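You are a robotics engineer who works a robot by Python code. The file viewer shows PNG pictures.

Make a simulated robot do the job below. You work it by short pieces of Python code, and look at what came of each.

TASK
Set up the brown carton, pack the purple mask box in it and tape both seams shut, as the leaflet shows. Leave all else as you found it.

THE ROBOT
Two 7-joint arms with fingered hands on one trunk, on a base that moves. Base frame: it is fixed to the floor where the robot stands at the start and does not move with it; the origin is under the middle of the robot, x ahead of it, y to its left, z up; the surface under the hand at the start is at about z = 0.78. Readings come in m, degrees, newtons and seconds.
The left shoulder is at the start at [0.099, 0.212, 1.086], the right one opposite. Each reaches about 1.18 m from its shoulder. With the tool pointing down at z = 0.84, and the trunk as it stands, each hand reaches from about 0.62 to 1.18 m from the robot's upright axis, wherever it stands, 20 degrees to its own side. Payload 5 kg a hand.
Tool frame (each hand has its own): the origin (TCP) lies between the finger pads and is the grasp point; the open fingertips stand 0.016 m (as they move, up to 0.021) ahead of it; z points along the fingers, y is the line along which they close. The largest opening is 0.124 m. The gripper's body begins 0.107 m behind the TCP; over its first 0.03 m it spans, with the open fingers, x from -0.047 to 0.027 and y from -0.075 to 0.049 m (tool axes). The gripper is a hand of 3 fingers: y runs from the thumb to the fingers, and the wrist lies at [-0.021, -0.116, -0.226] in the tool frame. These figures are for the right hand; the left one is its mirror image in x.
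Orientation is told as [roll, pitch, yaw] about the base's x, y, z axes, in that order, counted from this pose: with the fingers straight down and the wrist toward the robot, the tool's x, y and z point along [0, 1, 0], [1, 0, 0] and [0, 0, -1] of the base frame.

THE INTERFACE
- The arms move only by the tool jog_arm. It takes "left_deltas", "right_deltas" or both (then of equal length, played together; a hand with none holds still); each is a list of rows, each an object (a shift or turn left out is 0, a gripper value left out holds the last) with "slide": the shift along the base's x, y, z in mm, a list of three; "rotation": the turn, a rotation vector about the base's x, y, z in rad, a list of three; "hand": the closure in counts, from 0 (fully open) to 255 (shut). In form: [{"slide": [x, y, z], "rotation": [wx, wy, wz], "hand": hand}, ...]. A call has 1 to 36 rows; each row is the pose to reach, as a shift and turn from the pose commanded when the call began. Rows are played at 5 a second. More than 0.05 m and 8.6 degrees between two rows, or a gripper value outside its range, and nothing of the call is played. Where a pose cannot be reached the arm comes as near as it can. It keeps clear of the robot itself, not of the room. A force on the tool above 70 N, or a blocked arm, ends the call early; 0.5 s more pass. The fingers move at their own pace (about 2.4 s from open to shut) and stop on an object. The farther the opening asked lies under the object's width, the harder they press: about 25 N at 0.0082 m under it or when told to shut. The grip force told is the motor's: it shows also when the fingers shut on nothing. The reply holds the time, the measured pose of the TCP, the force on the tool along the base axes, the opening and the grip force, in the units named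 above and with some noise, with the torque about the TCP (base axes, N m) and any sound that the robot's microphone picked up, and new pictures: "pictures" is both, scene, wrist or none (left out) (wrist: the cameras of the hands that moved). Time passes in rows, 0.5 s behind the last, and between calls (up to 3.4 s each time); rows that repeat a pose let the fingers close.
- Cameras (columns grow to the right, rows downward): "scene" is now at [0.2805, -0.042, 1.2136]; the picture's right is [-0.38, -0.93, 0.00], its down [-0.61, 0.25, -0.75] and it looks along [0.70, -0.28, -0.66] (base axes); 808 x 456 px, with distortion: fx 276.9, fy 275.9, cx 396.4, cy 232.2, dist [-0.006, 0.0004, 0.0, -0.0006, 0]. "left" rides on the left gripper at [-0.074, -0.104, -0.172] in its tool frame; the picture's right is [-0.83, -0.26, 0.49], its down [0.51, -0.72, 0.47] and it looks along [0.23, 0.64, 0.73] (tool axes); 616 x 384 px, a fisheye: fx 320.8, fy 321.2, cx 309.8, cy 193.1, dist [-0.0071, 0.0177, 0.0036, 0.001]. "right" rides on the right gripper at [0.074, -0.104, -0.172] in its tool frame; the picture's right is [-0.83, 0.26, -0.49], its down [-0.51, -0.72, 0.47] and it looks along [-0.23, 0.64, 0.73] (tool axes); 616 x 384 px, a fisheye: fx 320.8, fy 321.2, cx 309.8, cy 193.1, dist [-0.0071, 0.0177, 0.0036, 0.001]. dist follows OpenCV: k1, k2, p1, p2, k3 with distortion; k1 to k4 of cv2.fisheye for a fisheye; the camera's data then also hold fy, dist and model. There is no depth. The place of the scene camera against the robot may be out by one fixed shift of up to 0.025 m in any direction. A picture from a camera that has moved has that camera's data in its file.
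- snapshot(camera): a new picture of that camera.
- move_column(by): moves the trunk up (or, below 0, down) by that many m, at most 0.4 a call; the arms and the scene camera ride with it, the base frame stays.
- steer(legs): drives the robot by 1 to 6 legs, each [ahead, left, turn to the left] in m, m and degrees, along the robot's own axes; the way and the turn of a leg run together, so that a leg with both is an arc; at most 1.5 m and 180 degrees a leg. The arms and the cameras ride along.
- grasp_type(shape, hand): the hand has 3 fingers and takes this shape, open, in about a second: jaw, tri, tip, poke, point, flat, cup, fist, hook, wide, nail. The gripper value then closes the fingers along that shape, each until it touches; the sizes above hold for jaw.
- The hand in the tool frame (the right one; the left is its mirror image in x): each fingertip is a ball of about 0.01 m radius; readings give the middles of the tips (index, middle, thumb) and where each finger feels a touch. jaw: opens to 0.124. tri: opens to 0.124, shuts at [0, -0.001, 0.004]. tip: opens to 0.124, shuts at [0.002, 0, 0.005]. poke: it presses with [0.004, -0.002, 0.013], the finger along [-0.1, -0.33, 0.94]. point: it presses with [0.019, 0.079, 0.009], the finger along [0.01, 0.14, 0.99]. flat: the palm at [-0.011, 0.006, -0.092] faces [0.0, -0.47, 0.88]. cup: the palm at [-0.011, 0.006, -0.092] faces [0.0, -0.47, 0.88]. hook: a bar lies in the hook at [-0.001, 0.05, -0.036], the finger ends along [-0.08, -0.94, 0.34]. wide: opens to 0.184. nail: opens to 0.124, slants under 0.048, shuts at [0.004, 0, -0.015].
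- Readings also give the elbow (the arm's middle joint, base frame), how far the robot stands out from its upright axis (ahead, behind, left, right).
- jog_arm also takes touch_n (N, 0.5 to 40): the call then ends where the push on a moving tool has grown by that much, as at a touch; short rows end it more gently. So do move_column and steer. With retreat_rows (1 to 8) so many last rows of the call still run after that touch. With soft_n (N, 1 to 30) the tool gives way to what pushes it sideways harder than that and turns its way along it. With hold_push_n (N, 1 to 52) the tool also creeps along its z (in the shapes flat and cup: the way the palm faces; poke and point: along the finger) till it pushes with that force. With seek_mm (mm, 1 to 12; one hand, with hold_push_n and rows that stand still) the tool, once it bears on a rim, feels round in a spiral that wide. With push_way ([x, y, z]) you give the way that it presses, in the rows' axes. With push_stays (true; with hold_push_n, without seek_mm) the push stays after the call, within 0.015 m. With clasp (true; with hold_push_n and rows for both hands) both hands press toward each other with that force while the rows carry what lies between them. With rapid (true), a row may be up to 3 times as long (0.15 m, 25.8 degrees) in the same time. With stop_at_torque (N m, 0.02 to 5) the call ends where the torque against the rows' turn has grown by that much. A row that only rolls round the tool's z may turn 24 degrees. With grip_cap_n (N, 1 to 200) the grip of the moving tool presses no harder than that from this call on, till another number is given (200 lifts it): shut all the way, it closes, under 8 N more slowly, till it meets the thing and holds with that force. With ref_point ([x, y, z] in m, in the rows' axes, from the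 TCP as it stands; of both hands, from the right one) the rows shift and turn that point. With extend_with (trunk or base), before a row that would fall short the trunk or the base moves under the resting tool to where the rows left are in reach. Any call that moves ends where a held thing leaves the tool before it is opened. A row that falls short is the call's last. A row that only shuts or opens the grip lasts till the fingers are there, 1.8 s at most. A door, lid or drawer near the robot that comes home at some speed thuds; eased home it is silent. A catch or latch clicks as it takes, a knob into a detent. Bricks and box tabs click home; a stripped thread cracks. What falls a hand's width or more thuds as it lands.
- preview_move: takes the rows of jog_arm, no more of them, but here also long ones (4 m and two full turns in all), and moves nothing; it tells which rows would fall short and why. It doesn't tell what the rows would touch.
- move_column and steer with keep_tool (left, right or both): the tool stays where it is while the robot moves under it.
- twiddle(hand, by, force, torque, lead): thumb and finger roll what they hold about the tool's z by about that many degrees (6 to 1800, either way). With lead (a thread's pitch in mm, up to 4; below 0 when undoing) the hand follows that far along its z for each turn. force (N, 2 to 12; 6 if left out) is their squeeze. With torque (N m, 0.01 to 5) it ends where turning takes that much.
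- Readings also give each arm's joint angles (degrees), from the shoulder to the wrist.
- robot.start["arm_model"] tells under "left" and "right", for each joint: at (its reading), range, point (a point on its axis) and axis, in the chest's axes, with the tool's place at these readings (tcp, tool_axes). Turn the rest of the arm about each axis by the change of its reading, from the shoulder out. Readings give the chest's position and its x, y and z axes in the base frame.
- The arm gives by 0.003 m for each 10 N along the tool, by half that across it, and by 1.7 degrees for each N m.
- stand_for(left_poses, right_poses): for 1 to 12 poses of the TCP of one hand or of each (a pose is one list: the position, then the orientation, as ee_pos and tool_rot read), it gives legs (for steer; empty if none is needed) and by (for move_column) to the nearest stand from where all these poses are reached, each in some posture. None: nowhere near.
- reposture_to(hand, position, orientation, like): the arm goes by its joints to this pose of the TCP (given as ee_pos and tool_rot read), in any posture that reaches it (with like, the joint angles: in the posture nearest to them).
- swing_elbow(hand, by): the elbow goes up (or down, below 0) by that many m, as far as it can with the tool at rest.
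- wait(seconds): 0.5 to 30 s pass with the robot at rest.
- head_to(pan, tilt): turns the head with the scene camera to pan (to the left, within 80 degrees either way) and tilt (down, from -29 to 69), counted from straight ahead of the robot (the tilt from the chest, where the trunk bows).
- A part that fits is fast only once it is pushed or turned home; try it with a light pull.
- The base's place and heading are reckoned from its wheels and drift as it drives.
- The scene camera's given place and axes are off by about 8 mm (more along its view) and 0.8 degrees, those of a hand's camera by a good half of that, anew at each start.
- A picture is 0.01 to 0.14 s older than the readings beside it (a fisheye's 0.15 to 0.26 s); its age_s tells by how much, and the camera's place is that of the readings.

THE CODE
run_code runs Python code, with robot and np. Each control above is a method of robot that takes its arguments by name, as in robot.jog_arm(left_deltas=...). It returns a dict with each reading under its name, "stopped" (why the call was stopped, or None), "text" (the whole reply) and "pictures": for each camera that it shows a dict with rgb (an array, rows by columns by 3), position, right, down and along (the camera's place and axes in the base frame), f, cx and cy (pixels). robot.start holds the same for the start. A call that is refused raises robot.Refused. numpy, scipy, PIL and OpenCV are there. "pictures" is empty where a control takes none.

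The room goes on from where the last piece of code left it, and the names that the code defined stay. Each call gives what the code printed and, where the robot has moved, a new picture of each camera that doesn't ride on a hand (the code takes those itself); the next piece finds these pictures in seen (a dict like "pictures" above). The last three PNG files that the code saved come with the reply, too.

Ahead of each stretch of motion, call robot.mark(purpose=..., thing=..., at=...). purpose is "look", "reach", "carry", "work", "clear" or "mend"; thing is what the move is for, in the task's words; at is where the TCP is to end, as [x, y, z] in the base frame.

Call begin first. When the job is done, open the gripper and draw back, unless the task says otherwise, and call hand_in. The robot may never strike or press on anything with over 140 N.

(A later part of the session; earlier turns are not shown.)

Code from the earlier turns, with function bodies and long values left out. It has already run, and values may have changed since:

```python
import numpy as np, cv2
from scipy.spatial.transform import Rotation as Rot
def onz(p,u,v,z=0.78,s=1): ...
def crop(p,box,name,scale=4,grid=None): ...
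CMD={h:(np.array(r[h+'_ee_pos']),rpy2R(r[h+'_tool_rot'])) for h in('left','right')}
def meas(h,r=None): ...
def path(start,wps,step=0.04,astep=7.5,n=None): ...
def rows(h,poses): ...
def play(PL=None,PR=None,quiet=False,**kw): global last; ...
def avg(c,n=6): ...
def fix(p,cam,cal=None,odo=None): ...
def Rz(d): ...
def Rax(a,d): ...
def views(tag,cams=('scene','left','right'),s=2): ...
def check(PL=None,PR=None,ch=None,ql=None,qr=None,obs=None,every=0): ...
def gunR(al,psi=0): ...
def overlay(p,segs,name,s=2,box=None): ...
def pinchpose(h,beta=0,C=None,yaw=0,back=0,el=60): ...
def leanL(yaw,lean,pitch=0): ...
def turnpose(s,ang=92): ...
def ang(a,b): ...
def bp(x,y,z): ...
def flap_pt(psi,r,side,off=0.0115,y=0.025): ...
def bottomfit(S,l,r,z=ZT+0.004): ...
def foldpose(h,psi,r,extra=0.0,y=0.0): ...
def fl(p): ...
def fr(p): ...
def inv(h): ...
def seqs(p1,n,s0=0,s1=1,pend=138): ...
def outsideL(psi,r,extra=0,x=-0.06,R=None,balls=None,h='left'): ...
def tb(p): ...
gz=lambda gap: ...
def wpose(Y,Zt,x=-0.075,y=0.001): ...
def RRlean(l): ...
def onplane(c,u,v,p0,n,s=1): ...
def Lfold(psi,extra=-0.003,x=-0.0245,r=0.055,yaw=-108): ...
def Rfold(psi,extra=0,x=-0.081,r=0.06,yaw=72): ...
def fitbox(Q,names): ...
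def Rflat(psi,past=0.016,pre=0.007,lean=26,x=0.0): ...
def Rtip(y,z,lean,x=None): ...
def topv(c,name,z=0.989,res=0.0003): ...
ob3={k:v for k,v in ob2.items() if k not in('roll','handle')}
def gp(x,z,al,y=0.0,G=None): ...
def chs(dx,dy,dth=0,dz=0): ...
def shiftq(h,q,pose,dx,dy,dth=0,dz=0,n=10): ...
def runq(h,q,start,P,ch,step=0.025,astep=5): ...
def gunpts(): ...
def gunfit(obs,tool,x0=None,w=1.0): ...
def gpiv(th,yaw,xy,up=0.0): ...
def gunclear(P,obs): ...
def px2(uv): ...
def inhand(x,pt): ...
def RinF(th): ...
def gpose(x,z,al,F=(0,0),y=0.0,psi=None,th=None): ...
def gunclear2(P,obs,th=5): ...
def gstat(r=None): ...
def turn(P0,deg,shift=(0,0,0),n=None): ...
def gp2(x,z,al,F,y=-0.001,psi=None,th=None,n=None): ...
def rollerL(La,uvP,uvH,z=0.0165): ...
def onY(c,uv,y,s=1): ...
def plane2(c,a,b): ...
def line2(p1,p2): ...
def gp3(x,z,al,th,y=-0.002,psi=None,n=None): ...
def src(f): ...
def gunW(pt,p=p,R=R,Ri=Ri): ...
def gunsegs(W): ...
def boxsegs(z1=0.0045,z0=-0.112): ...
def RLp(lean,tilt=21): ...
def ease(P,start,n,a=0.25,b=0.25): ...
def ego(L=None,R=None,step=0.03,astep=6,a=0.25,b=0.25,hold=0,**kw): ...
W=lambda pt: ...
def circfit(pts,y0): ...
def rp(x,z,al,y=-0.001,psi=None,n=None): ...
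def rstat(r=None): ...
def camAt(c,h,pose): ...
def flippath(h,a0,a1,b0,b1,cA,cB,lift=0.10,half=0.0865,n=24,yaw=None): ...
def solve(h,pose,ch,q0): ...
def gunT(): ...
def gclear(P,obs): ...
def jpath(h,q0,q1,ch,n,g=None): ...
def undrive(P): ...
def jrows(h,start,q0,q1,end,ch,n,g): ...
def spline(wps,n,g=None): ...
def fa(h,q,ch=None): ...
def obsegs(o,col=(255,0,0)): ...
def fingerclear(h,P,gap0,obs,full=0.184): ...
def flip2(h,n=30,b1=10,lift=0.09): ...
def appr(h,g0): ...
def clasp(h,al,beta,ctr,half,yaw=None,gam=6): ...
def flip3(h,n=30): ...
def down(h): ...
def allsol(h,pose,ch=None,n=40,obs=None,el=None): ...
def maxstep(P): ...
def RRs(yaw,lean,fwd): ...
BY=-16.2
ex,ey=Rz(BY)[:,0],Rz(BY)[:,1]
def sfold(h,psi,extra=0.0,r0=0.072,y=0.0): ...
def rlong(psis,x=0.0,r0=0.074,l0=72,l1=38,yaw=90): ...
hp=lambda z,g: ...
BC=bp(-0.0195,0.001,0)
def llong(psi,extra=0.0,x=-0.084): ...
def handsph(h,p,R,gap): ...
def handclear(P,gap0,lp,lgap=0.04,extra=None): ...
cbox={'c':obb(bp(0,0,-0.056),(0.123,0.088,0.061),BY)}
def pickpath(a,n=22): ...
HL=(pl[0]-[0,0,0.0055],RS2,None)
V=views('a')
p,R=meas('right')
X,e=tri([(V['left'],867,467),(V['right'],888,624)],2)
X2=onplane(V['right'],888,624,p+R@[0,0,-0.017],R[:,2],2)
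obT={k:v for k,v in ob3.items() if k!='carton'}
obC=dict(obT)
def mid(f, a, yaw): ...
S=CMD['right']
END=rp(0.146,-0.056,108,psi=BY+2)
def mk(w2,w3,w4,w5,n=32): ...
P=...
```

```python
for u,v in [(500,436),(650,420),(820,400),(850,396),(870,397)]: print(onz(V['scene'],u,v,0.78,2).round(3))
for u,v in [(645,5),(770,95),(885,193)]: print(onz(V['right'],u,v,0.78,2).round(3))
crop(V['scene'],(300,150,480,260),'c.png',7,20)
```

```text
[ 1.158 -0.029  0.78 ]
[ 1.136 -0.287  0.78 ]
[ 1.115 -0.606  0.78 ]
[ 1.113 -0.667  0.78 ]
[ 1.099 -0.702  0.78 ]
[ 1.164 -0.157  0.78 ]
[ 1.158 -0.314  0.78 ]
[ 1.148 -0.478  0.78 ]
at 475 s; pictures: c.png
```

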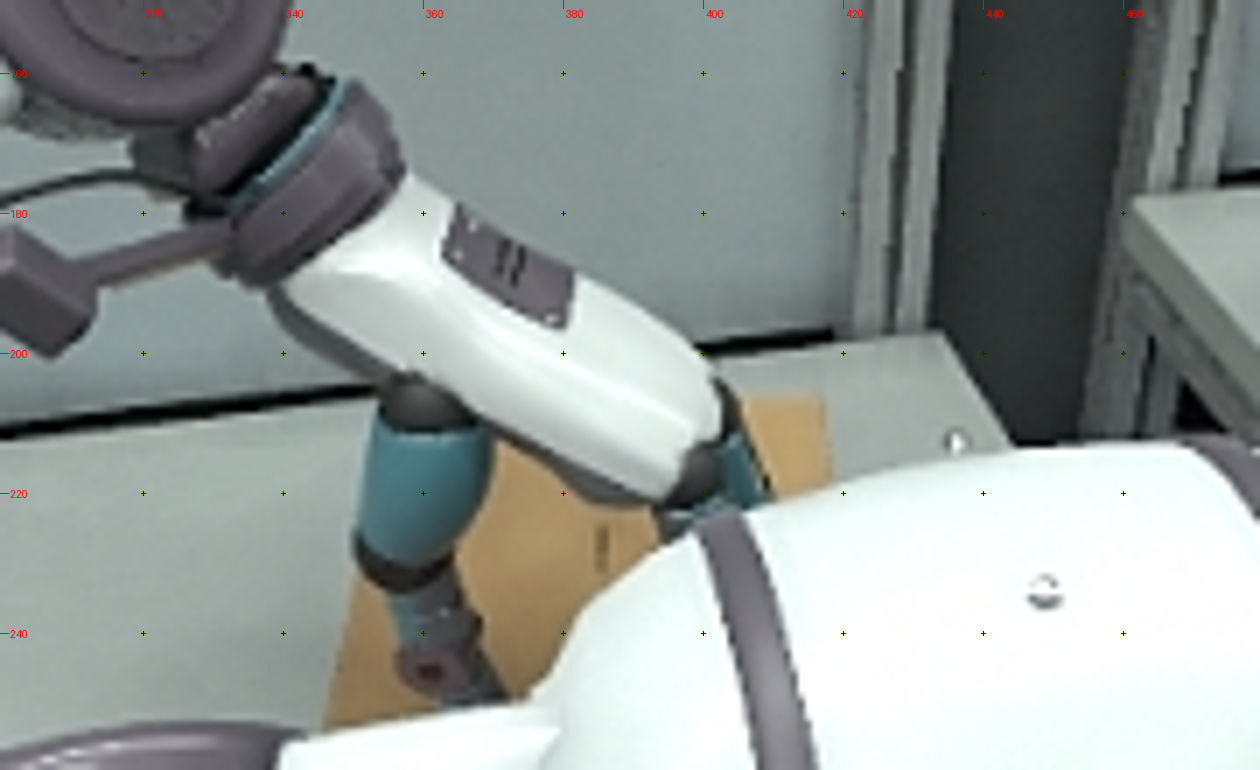

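```python
robot.mark(purpose='carry',thing='tape gun to the far end wall of the carton',at=[float(x) for x in END[0]])
r=play(None,P+[P[-1]]*2); rstat(r); print(r['chest position'],r['left_ee_pos'])
V=views('a',('left','right'))
```

```text
t 481.9 stopped: None
  right [1.0129, -0.5073, 0.9201] [90.1, 49.4, -14.1] F [0.1, -0.1, -4.4] T [-0.05, -0.01, 0.0] gap 0.1155 gf 24.4 q [104.0, 12.9, -69.3, 29.1, 127.8, -52.3, 56.8] el [0.4365, -0.6683, 1.0592]
  > left_mean force: [-0.11, 3.7, 20.61]
  > left_touch: [[-0.0138, 0.0309, 0.0158], -, [-0.0052, -0.0361, 0.0161]]
  > right_mean force: [-0.17, 0.03, -4.3]
  > right_touch: [[0.0077, 0.0464, -0.0132], [-0.0141, 0.0479, 0.0054], [0.0022, -0.0576, -0.0131]]
  > right joints allow a turn about the tool's z of: [10.0, -60.0]
roller [ 0.145  -0.0019 -0.0591] al 107.8 F on gun [-0.17 -0.02 -0.4 ] T [-0.05 -0.02  0.  ] left F [-1.1  3.5 20.6] tips [[0.0086, 0.0621, 0.0064], [-0.0158, 0.0549, 0.0052], [-0.0011, -0.0699, 0.0032]] [[0.0077, 0.0464, -0.0132], [-0.0141, 0.0479, 0.0054], [0.0022, -0.0576, -0.0131]] []
[0.0505, -0.264, 1.1942] [0.7043, -0.4034, 0.9206]
at 482 s; pictures: scene, l_a.png, r_a.png
```

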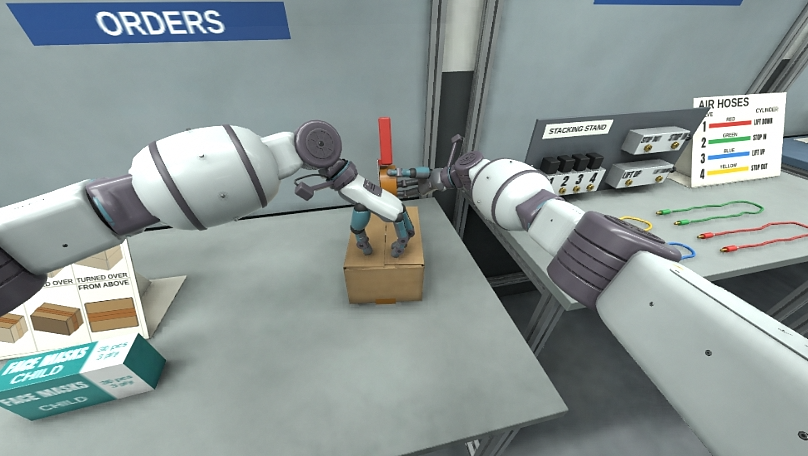

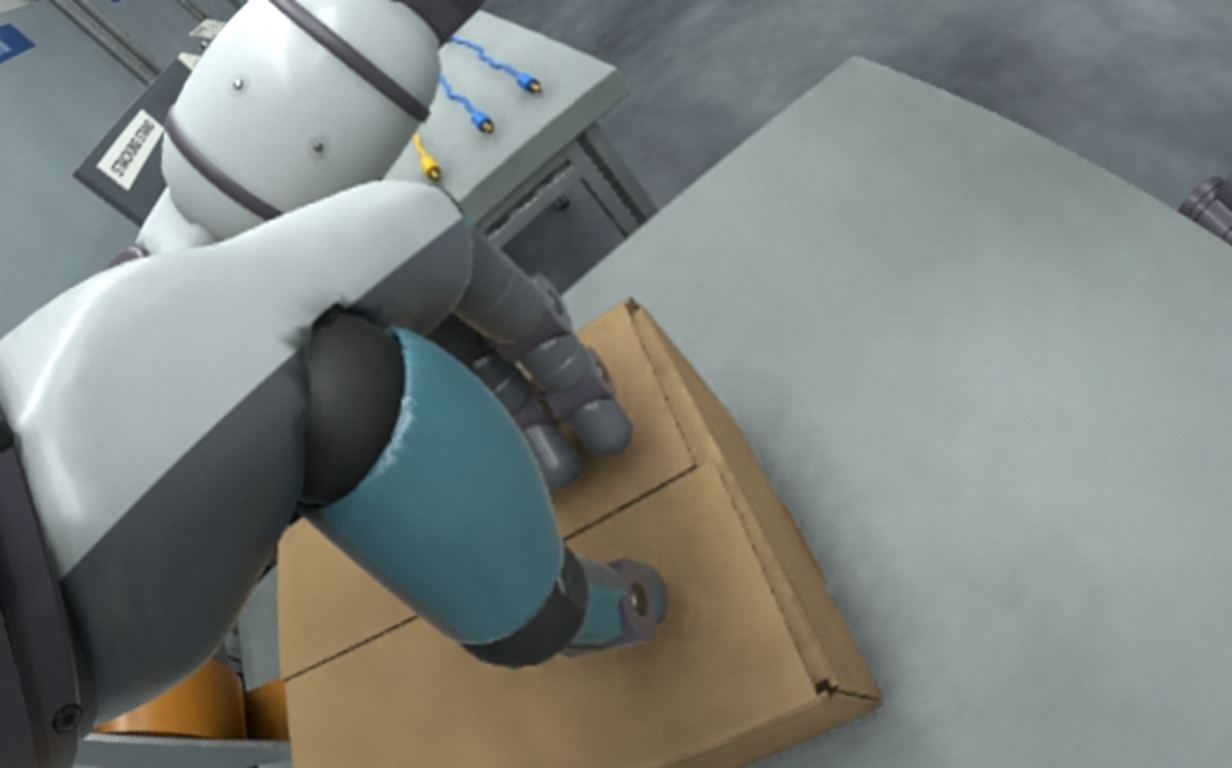

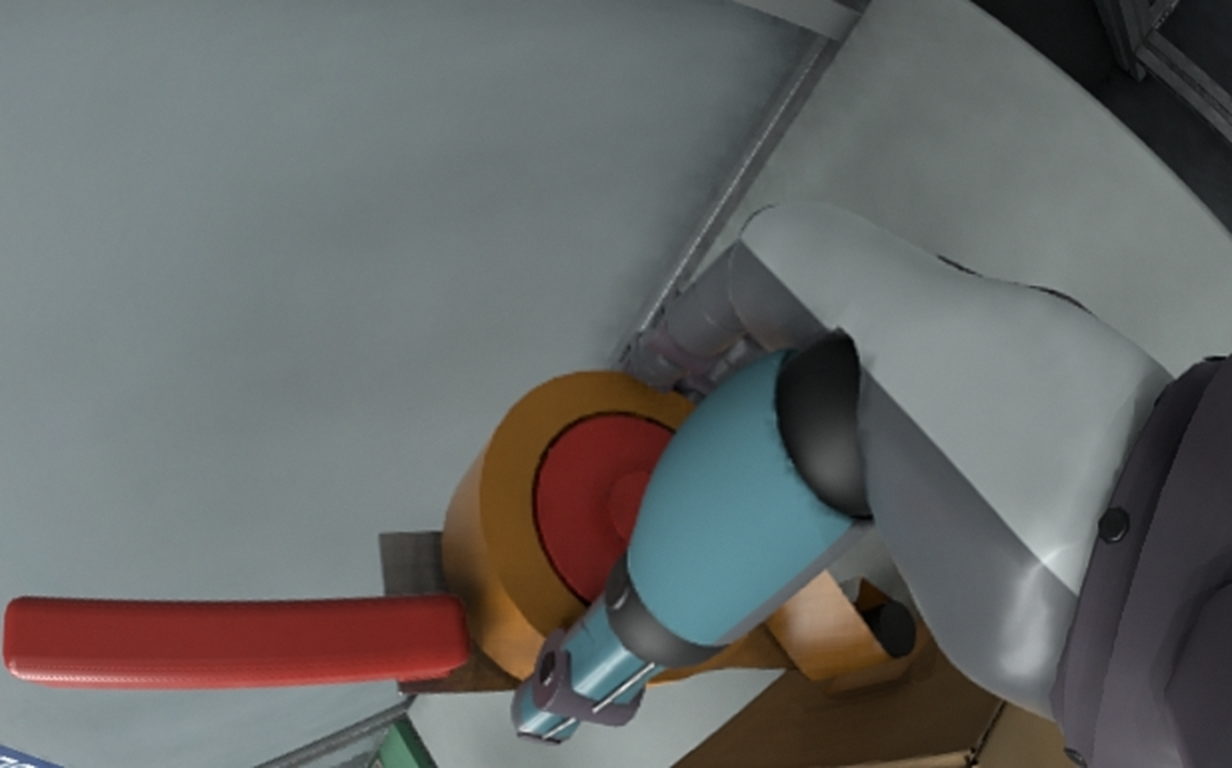

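```python
Rx=fix(avg('right'),'right'); p,R=meas('right')
crop(Rx,(330,250,560,384),'c.png',6,20)
sg=boxsegs()+[(bp(0.121,0.024,-0.117),bp(0.121,0.024,0.004),(0,255,0)),(bp(0.121,-0.024,-0.117),bp(0.121,-0.024,0.004),(0,255,0))]
overlay(Rx,sg,'o.png',4,(300,220,616,384))
X2=onplane(Rx,894,628,p+R@[0,0,-0.017],R[:,2],2); print(tb(X2).round(4),(R.T@(X2-p)).round(4))
Sx=fix(avg('scene'),'scene'); crop(Sx,(320,100,470,320),'s.png',5,20)
```

```text
[ 0.144  -0.0295 -0.0614] [-0.1285  0.0004 -0.017 ]
at 482 s; pictures: c.png, o.png, s.png
```

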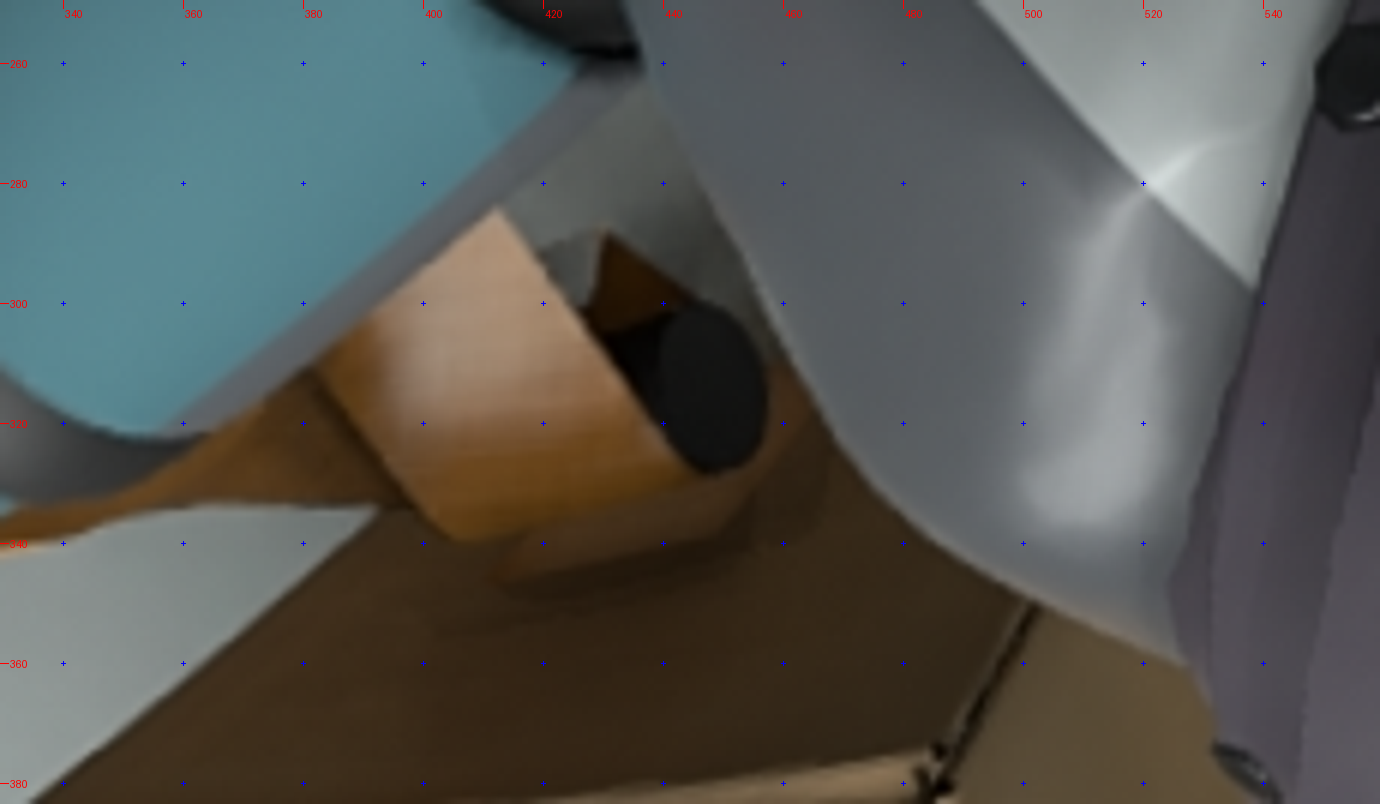

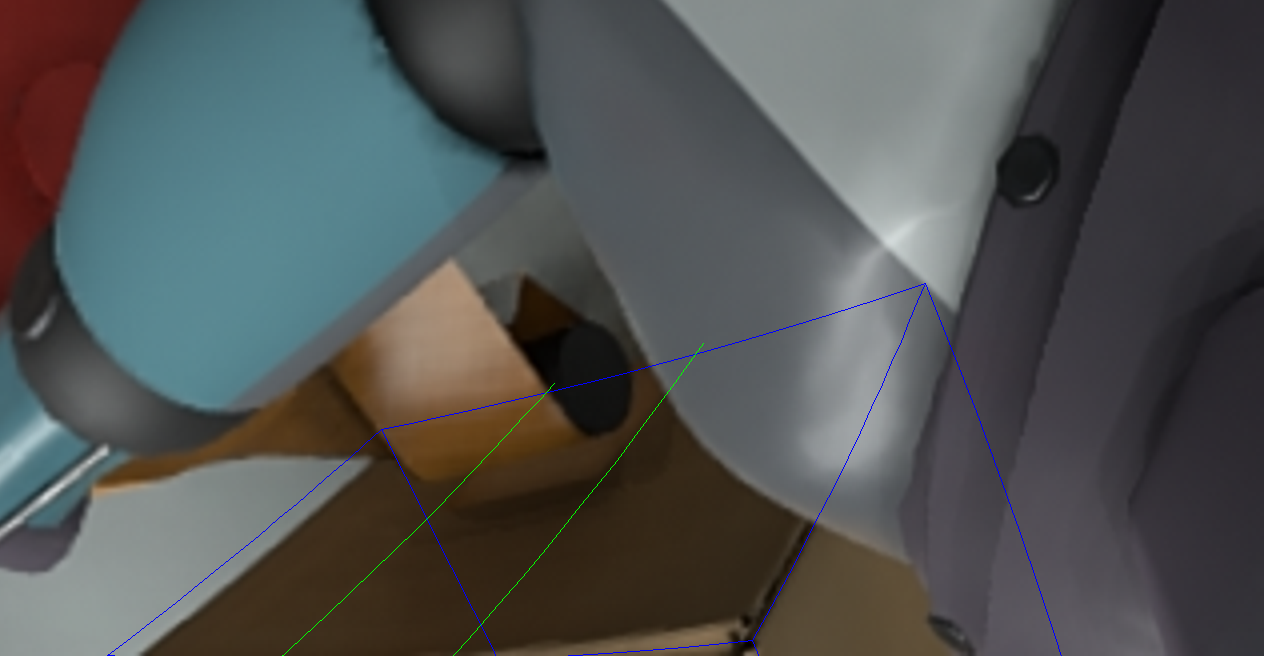

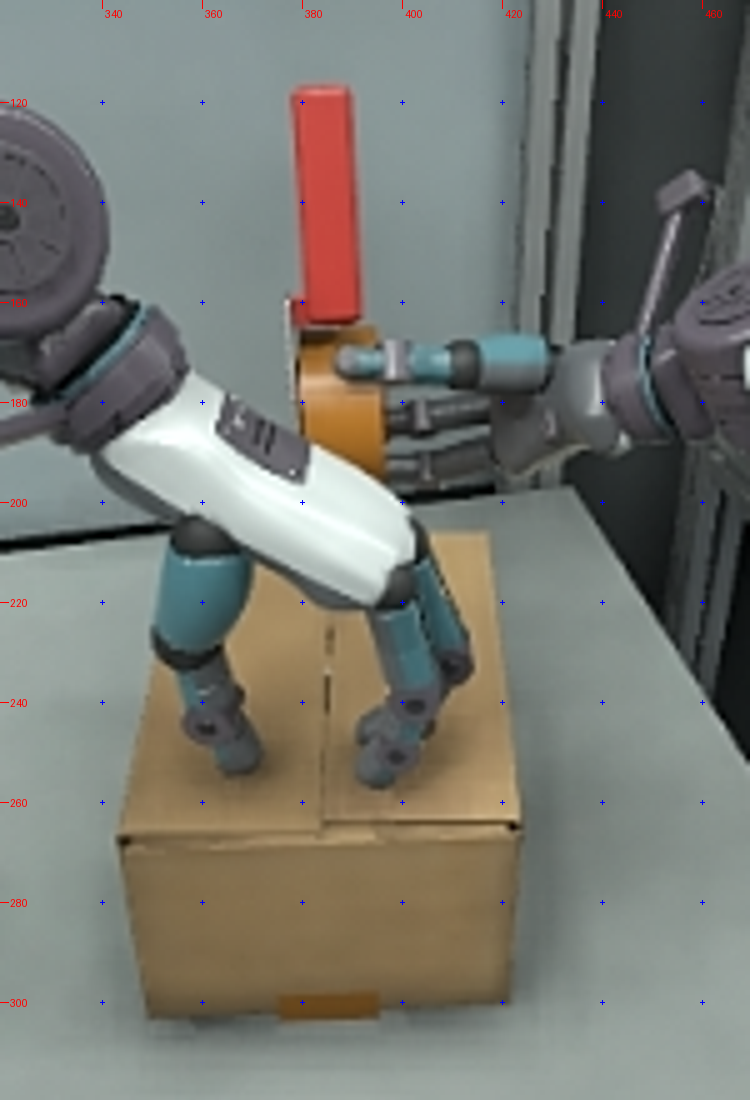

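```python
for (u,v,x) in [(404,339,0.137),(446,328,0.137),(412,347,0.121),(455,335,0.121)]: print(tb(onplane(Rx,u,v,bp(x,0,0),ex,1)).round(4))
Lx=fix(avg('left'),'left')
print('seam far',tb(onz(Lx,286,680,BC[2]+0.005,2)).round(4),'seam near',tb(onz(Lx,695,467,BC[2]+0.005,2)).round(4))
for u,v in [(385.6,224),(384.6,244),(383.8,264)]: print(tb(onz(Sx,u,v,BC[2]+0.005,1)).round(4))
for u,v in [(375,298.5),(395.5,298),(375,303),(395.5,302.5)]: print('near tape',tb(onplane(Sx,u,v,bp(-0.121,0,0),ex,1)).round(4))
for u,v in [(378,163.5),(391.5,163.5),(378,118),(390,118)]: print('handle',tb(onplane(Sx,u,v,bp(0.20,0,0),ex,1)).round(4))
```

```text
[ 0.137   0.011  -0.0431]
[ 0.137  -0.0321 -0.0488]
[ 0.121   0.0188 -0.0552]
[ 0.121  -0.0258 -0.064 ]
seam far [ 0.1172 -0.0019  0.005 ] seam near [-0.1133 -0.0051  0.005 ]
[0.0355 0.0008 0.005 ]
[-0.0465  0.0001  0.005 ]
[-0.115  -0.0009  0.005 ]
near tape [-0.121   0.0239 -0.1046]
near tape [-0.121  -0.0256 -0.1027]
near tape [-0.121   0.0248 -0.1217]
near tape [-0.121  -0.0254 -0.1198]
handle [0.2    0.0258 0.1022]
handle [ 0.2    -0.0131  0.1021]
handle [0.2    0.0197 0.2282]
handle [ 0.2    -0.0115  0.228 ]
at 482 s; pictures: none, as the robot has not moved
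```

```python
GR={'roller':np.array([-0.1262,-0.001,0.008]),'delta':31.6}
nW=Rz(BY+2)@np.array([1.,0,0])
T=rp(0.1345,-0.052,108,y=-0.0015,psi=BY+2)
P=ease(path(CMD['right'],[T[:2]],0.004),CMD['right'],3,0.3,0.3); P+=[P[-1]]*6
robot.mark(purpose='work',thing='tape on the top seam, starting on the far end wall',at=[float(x) for x in T[0]])
r=play(None,P,hold_push_n=7,push_way=[float(x) for x in -nW]); rstat(r); print(r['left_ee_pos'])
V=views('a',('right',))
```

```text
t 484.2 stopped: None
  right [0.9998, -0.5032, 0.9243] [89.8, 48.6, -14.2] F [6.3, -0.8, -4.4] T [-0.18, -0.52, -0.05] gap 0.1112 gf 24.4 q [102.7, 17.2, -70.2, 38.8, 126.0, -48.3, 61.0] el [0.4158, -0.6983, 1.0508]
  > left_mean force: [-0.71, 3.71, 21.71]
  > left_touch: [[-0.014, 0.0312, 0.0168], [0.0114, 0.0273, 0.0149], [-0.0047, -0.0354, 0.0161]]
  > right_mean force: [5.05, -1.28, -4.11]
  > right_touch: [[0.0089, 0.0482, -0.012], [-0.0128, 0.0502, 0.005], [0.0008, -0.0566, -0.0143]]
  > right joints allow a turn about the tool's z of: [20.0, -70.0]
  > heard: rip
roller [ 0.1314 -0.0046 -0.0559] al 107.0 F on gun [ 5.21  0.18 -0.21] T [-0.03 -0.55 -0.05] left F [-1.7  3.4 21.7] tips [[0.0086, 0.0633, 0.006], [-0.015, 0.0564, 0.0053], [-0.0006, -0.0689, 0.0026]] [[0.0089, 0.0482, -0.012], [-0.0128, 0.0502, 0.005], [0.0008, -0.0566, -0.0143]] ['heard: rip']
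[0.7042, -0.4032, 0.9201]
at 484 s; pictures: scene, r_a.png
```

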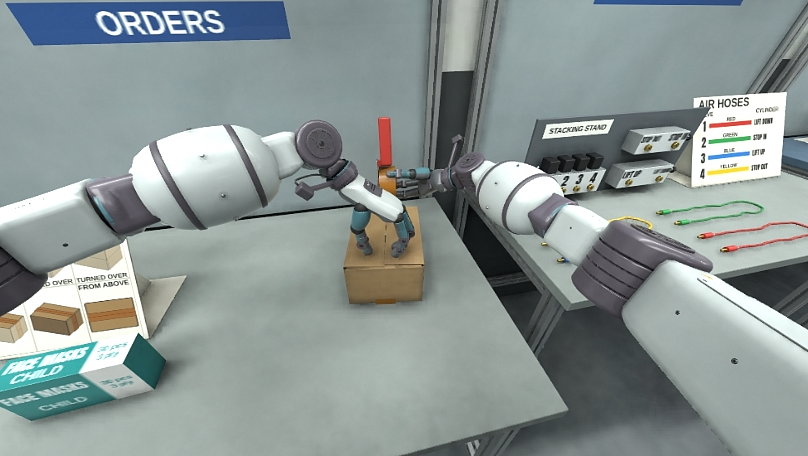

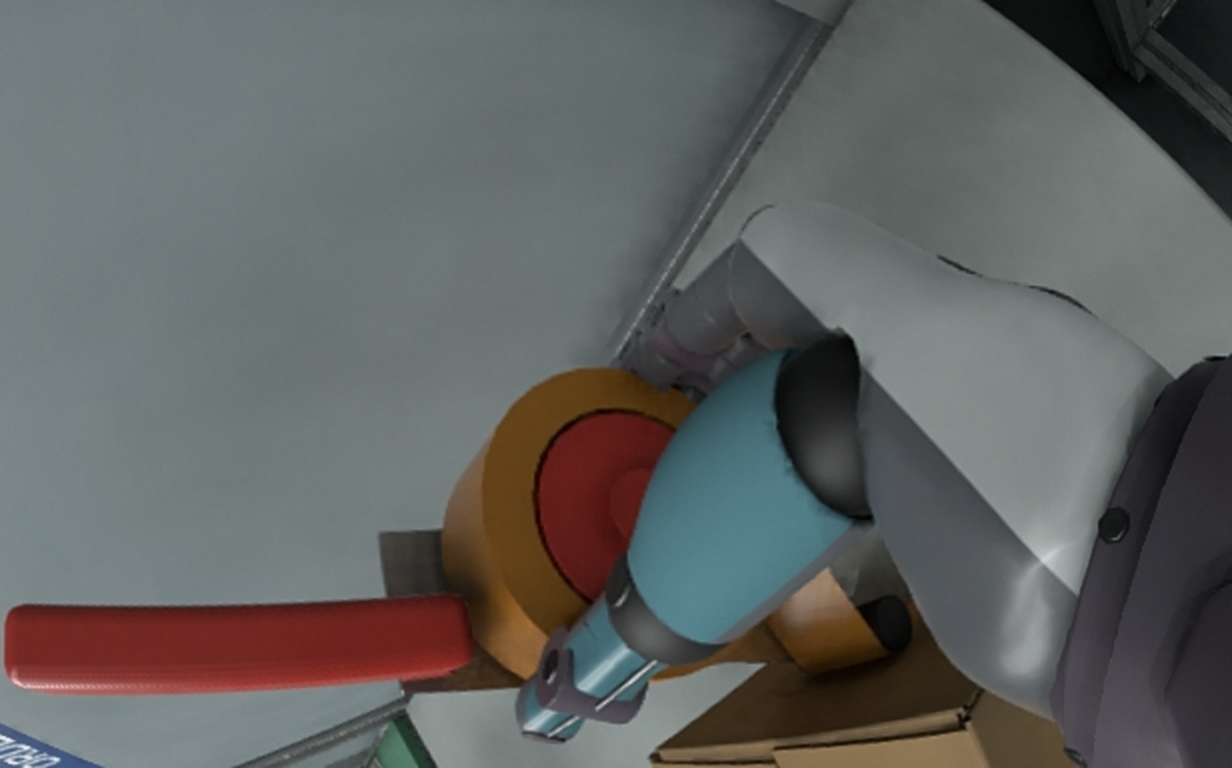

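```python
S=CMD['right']; T=(S[0]+np.array([0,0,0.052])+ey*0.001,S[1])
P=ease(path(S,[T],0.004),S,12,0.15,0.15)
robot.mark(purpose='work',thing='tape up the far end wall',at=[float(x) for x in T[0]])
r=play(None,P,hold_push_n=7,push_way=[float(x) for x in -nW]); rstat(r); print(r['left_ee_pos'])
Rx=fix(avg('right'),'right'); crop(Rx,(330,230,560,384),'c.png',6,20)
```

```text
t 487.0 stopped: None
  right [1.0004, -0.5015, 0.9754] [89.8, 48.3, -14.3] F [7.6, -1.3, -4.7] T [-0.24, -0.68, -0.01] gap 0.1098 gf 25.1 q [105.2, 19.2, -70.2, 43.3, 123.7, -48.2, 66.6] el [0.4121, -0.7107, 1.07]
  > left_touch: [[-0.0143, 0.0312, 0.0157], [0.0111, 0.0275, 0.0163], [-0.0053, -0.0354, 0.0173]]
  > right_touch: [[0.0087, 0.0484, -0.013], [-0.0126, 0.0503, 0.0041], [0.0021, -0.057, -0.0136]]
  > right joints allow a turn about the tool's z of: [20.0, -80.0]
  > heard: snap, rip, rip
roller [ 0.1319 -0.0026 -0.0053] al 106.7 F on gun [ 7.66  0.87 -0.8 ] T [-0.04 -0.72 -0.01] left F [-1.6  3.7 23.4] tips [[0.0081, 0.0635, 0.0066], [-0.016, 0.0558, 0.0047], [-0.0001, -0.0669, 0.004]] [[0.0087, 0.0484, -0.013], [-0.0126, 0.0503, 0.0041], [0.0021, -0.057, -0.0136]] ['heard: snap, rip, rip']
[0.7042, -0.4033, 0.9206]
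at 487 s; pictures: scene, c.png
```

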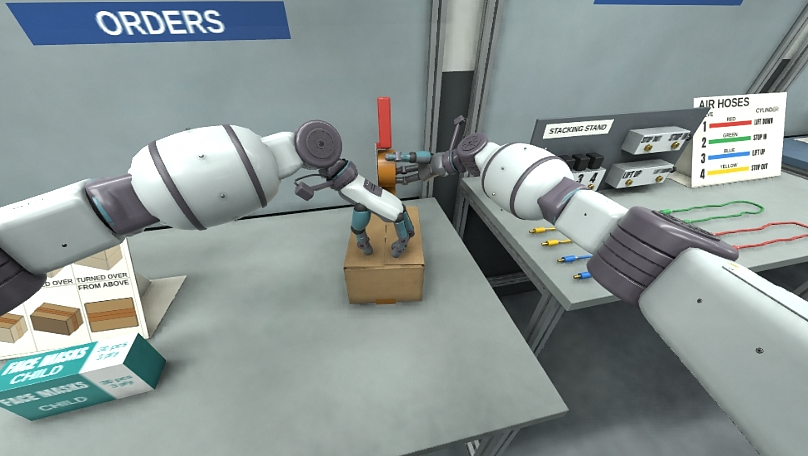

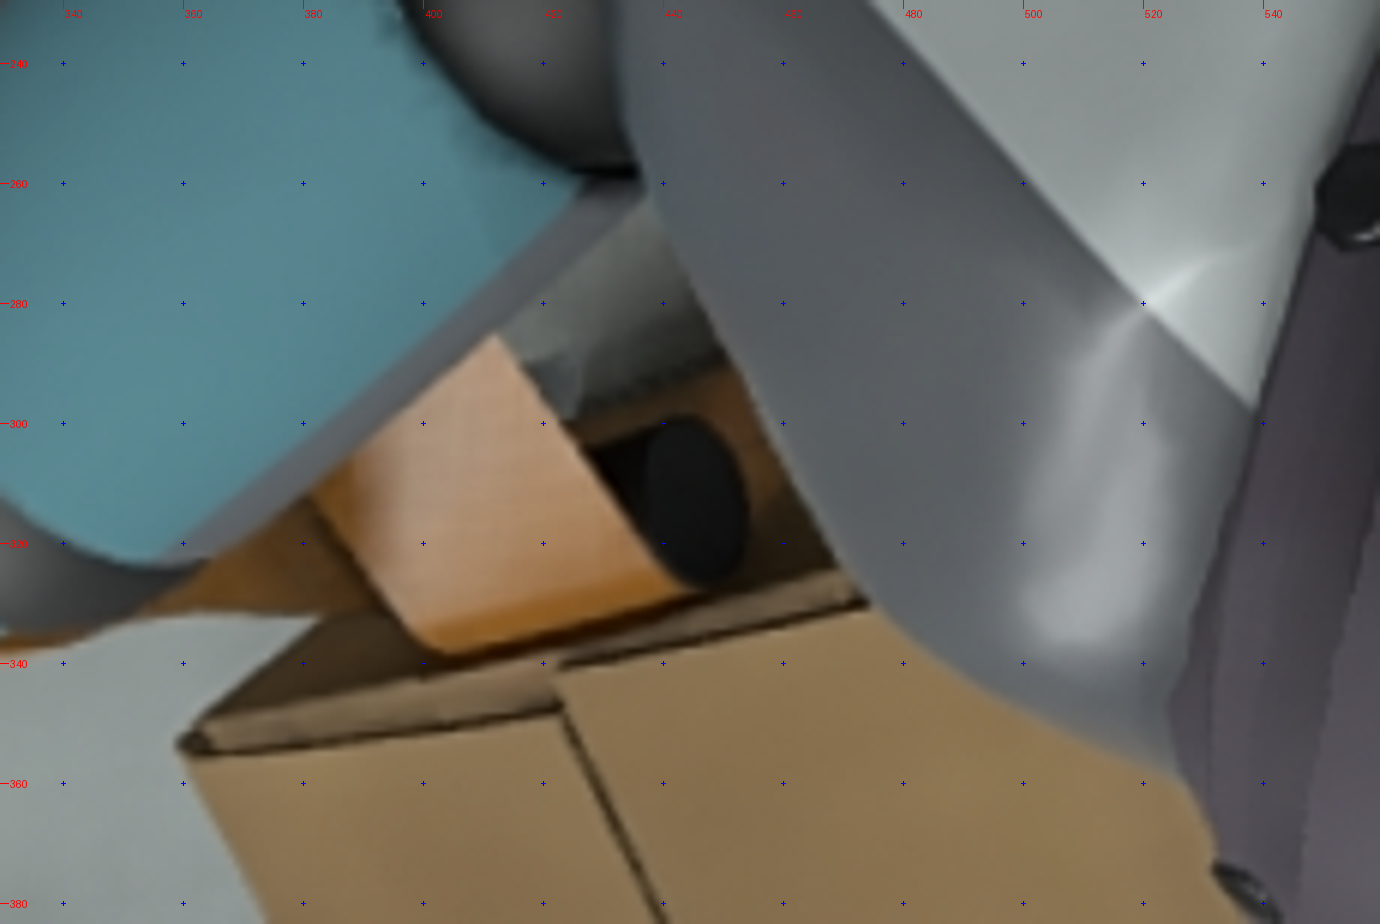

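```python
Rx=fix(avg('right',12),'right')
q=dict(Rx); q['rgb']=np.clip((Rx['rgb'].astype(float)/255)**0.55*255*1.15,0,255).astype(np.uint8)
crop(q,(380,270,480,360),'c.png',12,10)
sg=[(bp(0.1205,y,-0.117),bp(0.1205,y,0.0),(0,255,0)) for y in(-0.026,0.024)]+[(bp(0.1205,-0.04,z),bp(0.1205,0.03,z),(0,0,255)) for z in(0,-0.02,-0.04,-0.06,-0.08,-0.117)]
overlay(q,sg,'o.png',12,(380,270,480,360)); print(tb(Rx['position']))
```

```text
[ 0.2149 -0.1871  0.2059]
at 487 s; pictures: c.png, o.png
```

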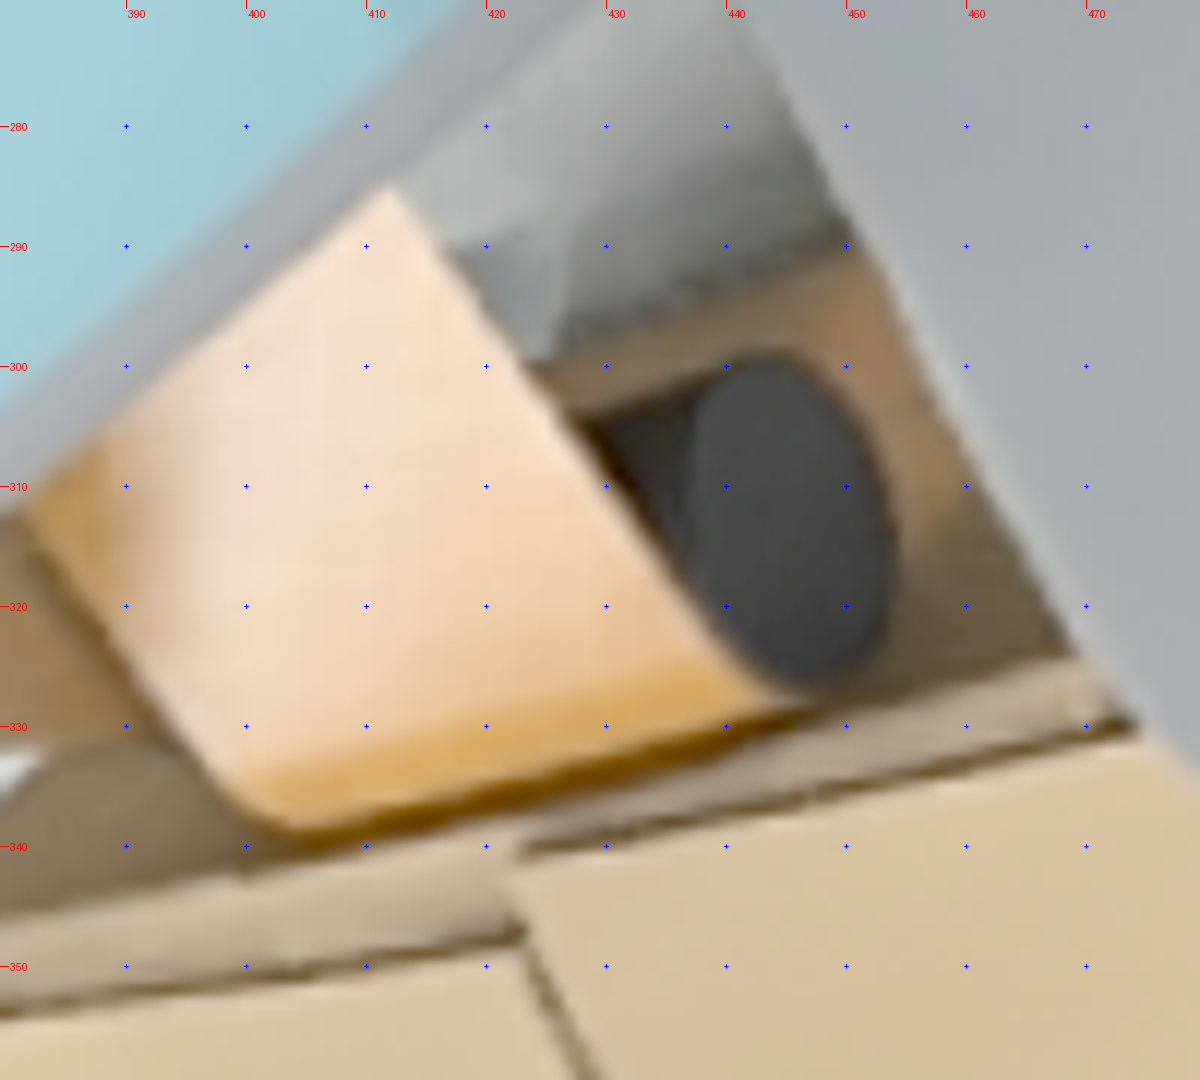

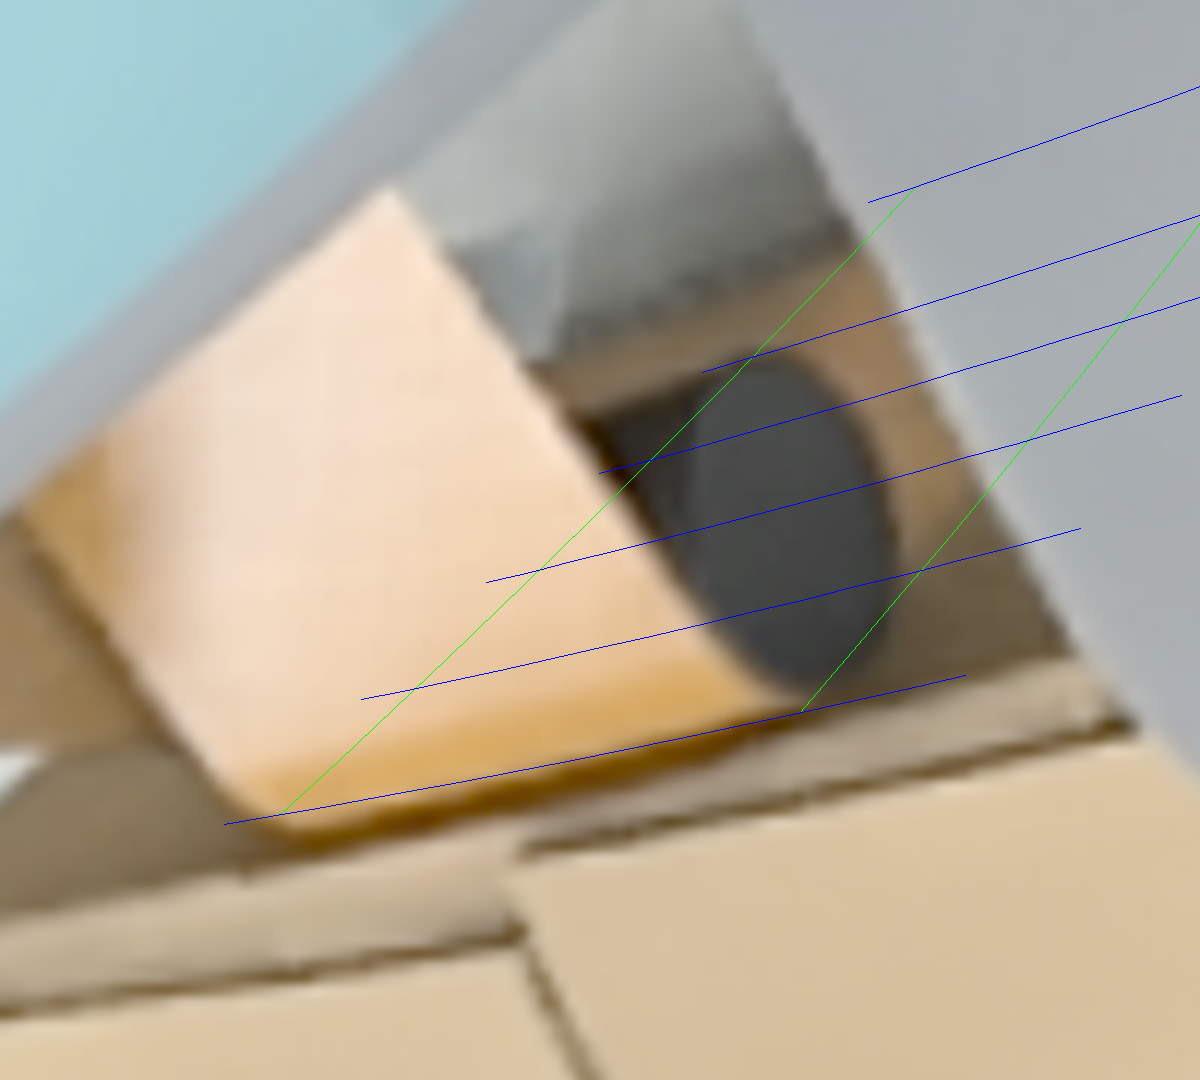

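```python
W=[rp(x,z,al,y=-0.0026+0.001*k/5,psi=BY+2-2*k/5)[:2]+(None,) for k,(x,z,al) in enumerate([(0.1319,-0.001,106.5),(0.1325,0.006,105),(0.1315,0.013,103),(0.127,0.0185,100.5),(0.121,0.020,98),(0.1165,0.019,96)])]
print(maxstep([CMD['right']]+W), W[0][0]-CMD['right'][0])
robot.mark(purpose='work',thing='tape over the far edge onto the top seam',at=[float(x) for x in W[-1][0]])
r=play(None,W); rstat(r)
if not r['stopped']:
    r=play(None,[W[-1]]*5,hold_push_n=6.5,push_way=[0,0,-1]); rstat(r); print(r['left_ee_pos'])
Rx=fix(avg('right'),'right'); crop(Rx,(330,230,560,384),'c.png',6,20)
```

```text
(np.float64(2.5), np.float64(0.013)) [-0.0004 -0.0002  0.0046]
t 488.8 stopped: None
  right [0.9666, -0.4932, 1.0157] [89.9, 38.6, -16.1] F [0.9, -1.5, -3.9] T [-0.05, -0.01, -0.04] gap 0.117 gf 25.2 q [104.3, 27.8, -71.8, 61.8, 118.6, -35.8, 71.2] el [0.3703, -0.7726, 1.0692]
  > left_touch: [[-0.0141, 0.0317, 0.0162], -, [-0.0048, -0.035, 0.0154]]
  > right_touch: [[0.0077, 0.0481, -0.0135], [-0.0131, 0.0486, 0.006], [0.0011, -0.0568, -0.0142]]
  > right joints allow a turn about the tool's z of: [60.0, -90.0]
roller [ 0.1127 -0.0009  0.0202] al 97.0 F on gun [ 1.28 -1.19  0.  ] T [-0.05 -0.02 -0.04] left F [ 0.6  2.3 22.4] tips [[0.0086, 0.062, 0.006], [-0.016, 0.0558, 0.0051], [-0.0007, -0.068, 0.0029]] [[0.0077, 0.0481, -0.0135], [-0.0131, 0.0486, 0.006], [0.0011, -0.0568, -0.0142]] []
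t 490.3 stopped: None
  right [0.9657, -0.4927, 1.0111] [90.0, 39.2, -16.1] F [1.2, -1.3, 0.2] T [0.02, 0.27, -0.03] gap 0.1161 gf 24.7 q [103.8, 27.5, -71.6, 61.4, 118.7, -36.1, 71.0] el [0.3687, -0.7681, 1.0672]
  > left_mean force: [0.49, 2.31, 21.12]
  > left_touch: [[-0.0133, 0.0307, 0.016], [0.0099, 0.0271, 0.0162], [-0.004, -0.0342, 0.0156]]
  > right_mean force: [0.36, -0.33, -1.56]
  > right_touch: [[0.0083, 0.0478, -0.0127], [-0.0126, 0.0476, 0.0062], [0.0039, -0.058, -0.0139]]
  > right joints allow a turn about the tool's z of: [60.0, -90.0]
  > heard: rip
roller [ 0.1107 -0.0004  0.0164] al 97.6 F on gun [ 0.44 -0.22  2.34] T [-0.06  0.26 -0.03] left F [-0.2  2.4 21.1] tips [[0.0075, 0.0622, 0.0077], [-0.0157, 0.056, 0.0057], [0.0015, -0.0675, 0.0034]] [[0.0083, 0.0478, -0.0127], [-0.0126, 0.0476, 0.0062], [0.0039, -0.058, -0.0139]] ['heard: rip']
[0.7034, -0.4033, 0.9203]
at 490 s; pictures: scene, c.png
```

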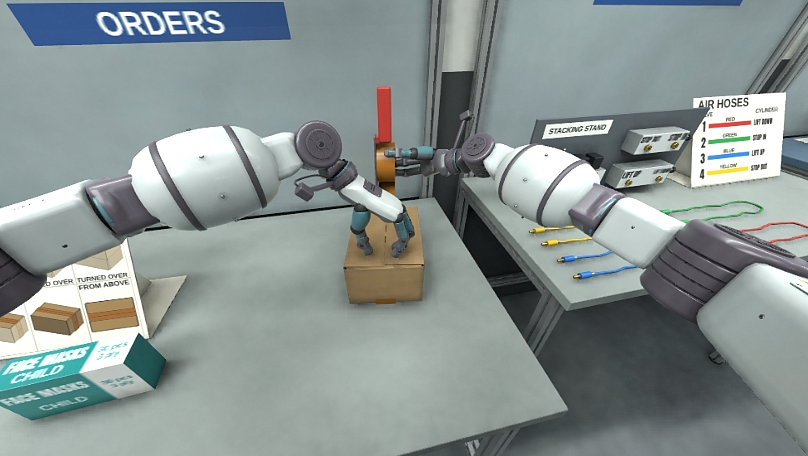

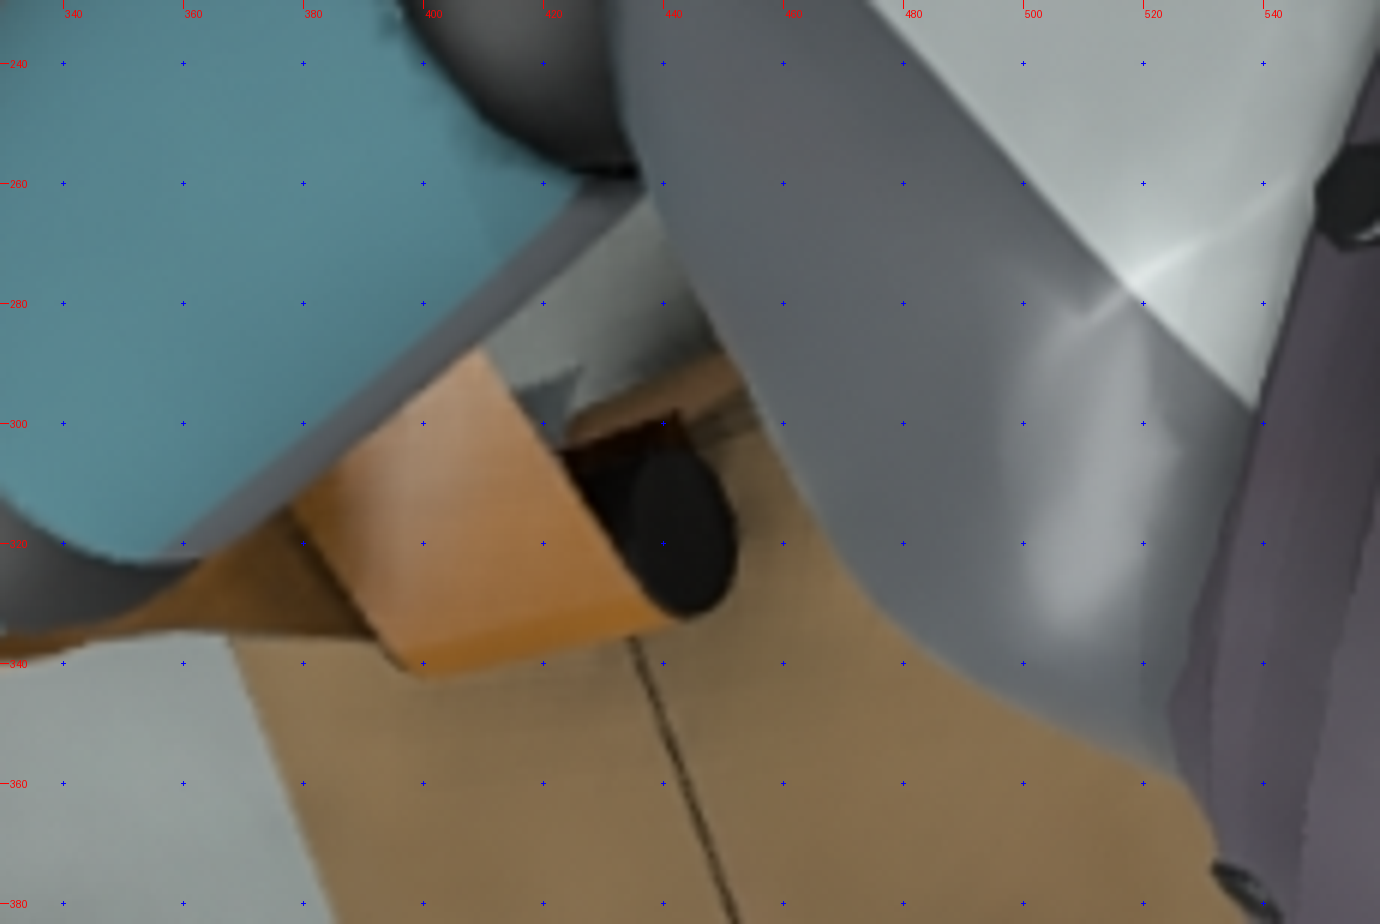

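```python
T=rp(-0.026,0.0164,96,y=-0.0025)
S=CMD['right']; P=ease(path(S,[T[:2]],0.005),S,20,0.3,0.15)
print(maxstep([S]+P),handclear(P,0.117,meas('left'),0.04,gunT())); o=check(PR=P,obs=obC)
for xx in(-0.02,-0.03,-0.04): print(xx,handclear([rp(xx,0.0164,96)],0.117,meas('left'),0.04,gunT()))
```

```text
(np.float64(0.1), np.float64(0.009)) (np.float64(0.025), 19, 1, 88)
right n 20 err 0.0000@17 clear 0.065 palm2-carton@11 margin (45, 5) @ 0 qend [107.  43. -84.  93. 105. -20.  95.] elbow [ 0.28 -0.86  1.1 ]
mutual 0.101 palm2 palm1
-0.02 (np.float64(0.031), 0, 1, 88)
-0.03 (np.float64(0.021), 0, 1, 88)
-0.04 (np.float64(0.011), 0, 1, 88)
at 490 s; pictures: none, as the robot has not moved
```

```python
robot.mark(purpose='work',thing='tape along the top seam',at=[float(x) for x in T[0]])
r=play(None,[(S[0],S[1],None)]+P,hold_push_n=7,push_way=[0,0,-1]); rstat(r); print(r['left_ee_pos'])
Rx=fix(avg('right'),'right'); crop(Rx,(330,200,560,384),'c.png',5,20); V=views('a',('left',))
```

```text
t 495.0 stopped: None
  right [0.8315, -0.4577, 1.0147] [90.3, 37.8, -16.0] F [0.4, -0.5, 2.8] T [0.07, 0.39, -0.04] gap 0.1162 gf 24.7 q [104.5, 42.9, -80.5, 92.3, 102.9, -22.3, 95.0] el [0.2826, -0.8595, 1.0818]
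  > left_touch: [[-0.0138, 0.031, 0.0159], [0.0106, 0.0267, 0.0167], [-0.0048, -0.0345, 0.0163]]
  > right_touch: [[0.009, 0.0472, -0.0132], [-0.0136, 0.0479, 0.0062], [0.0017, -0.0584, -0.0138]]
  > right joints allow a turn about the tool's z of: [140.0, -180.0]
  > heard: rip, rip, rip
roller [-0.0255 -0.0037  0.0181] al 96.2 F on gun [ 0.52 -0.37  6.7 ] T [-0.04  0.39 -0.04] left F [ 0.7  1.3 21. ] tips [[0.0082, 0.0603, 0.0068], [-0.0151, 0.0541, 0.006], [-0.0002, -0.0688, 0.0027]] [[0.009, 0.0472, -0.0132], [-0.0136, 0.0479, 0.0062], [0.0017, -0.0584, -0.0138]] ['heard: rip, rip, rip']
[0.7038, -0.4038, 0.9202]
at 495 s; pictures: scene, c.png, l_a.png
```

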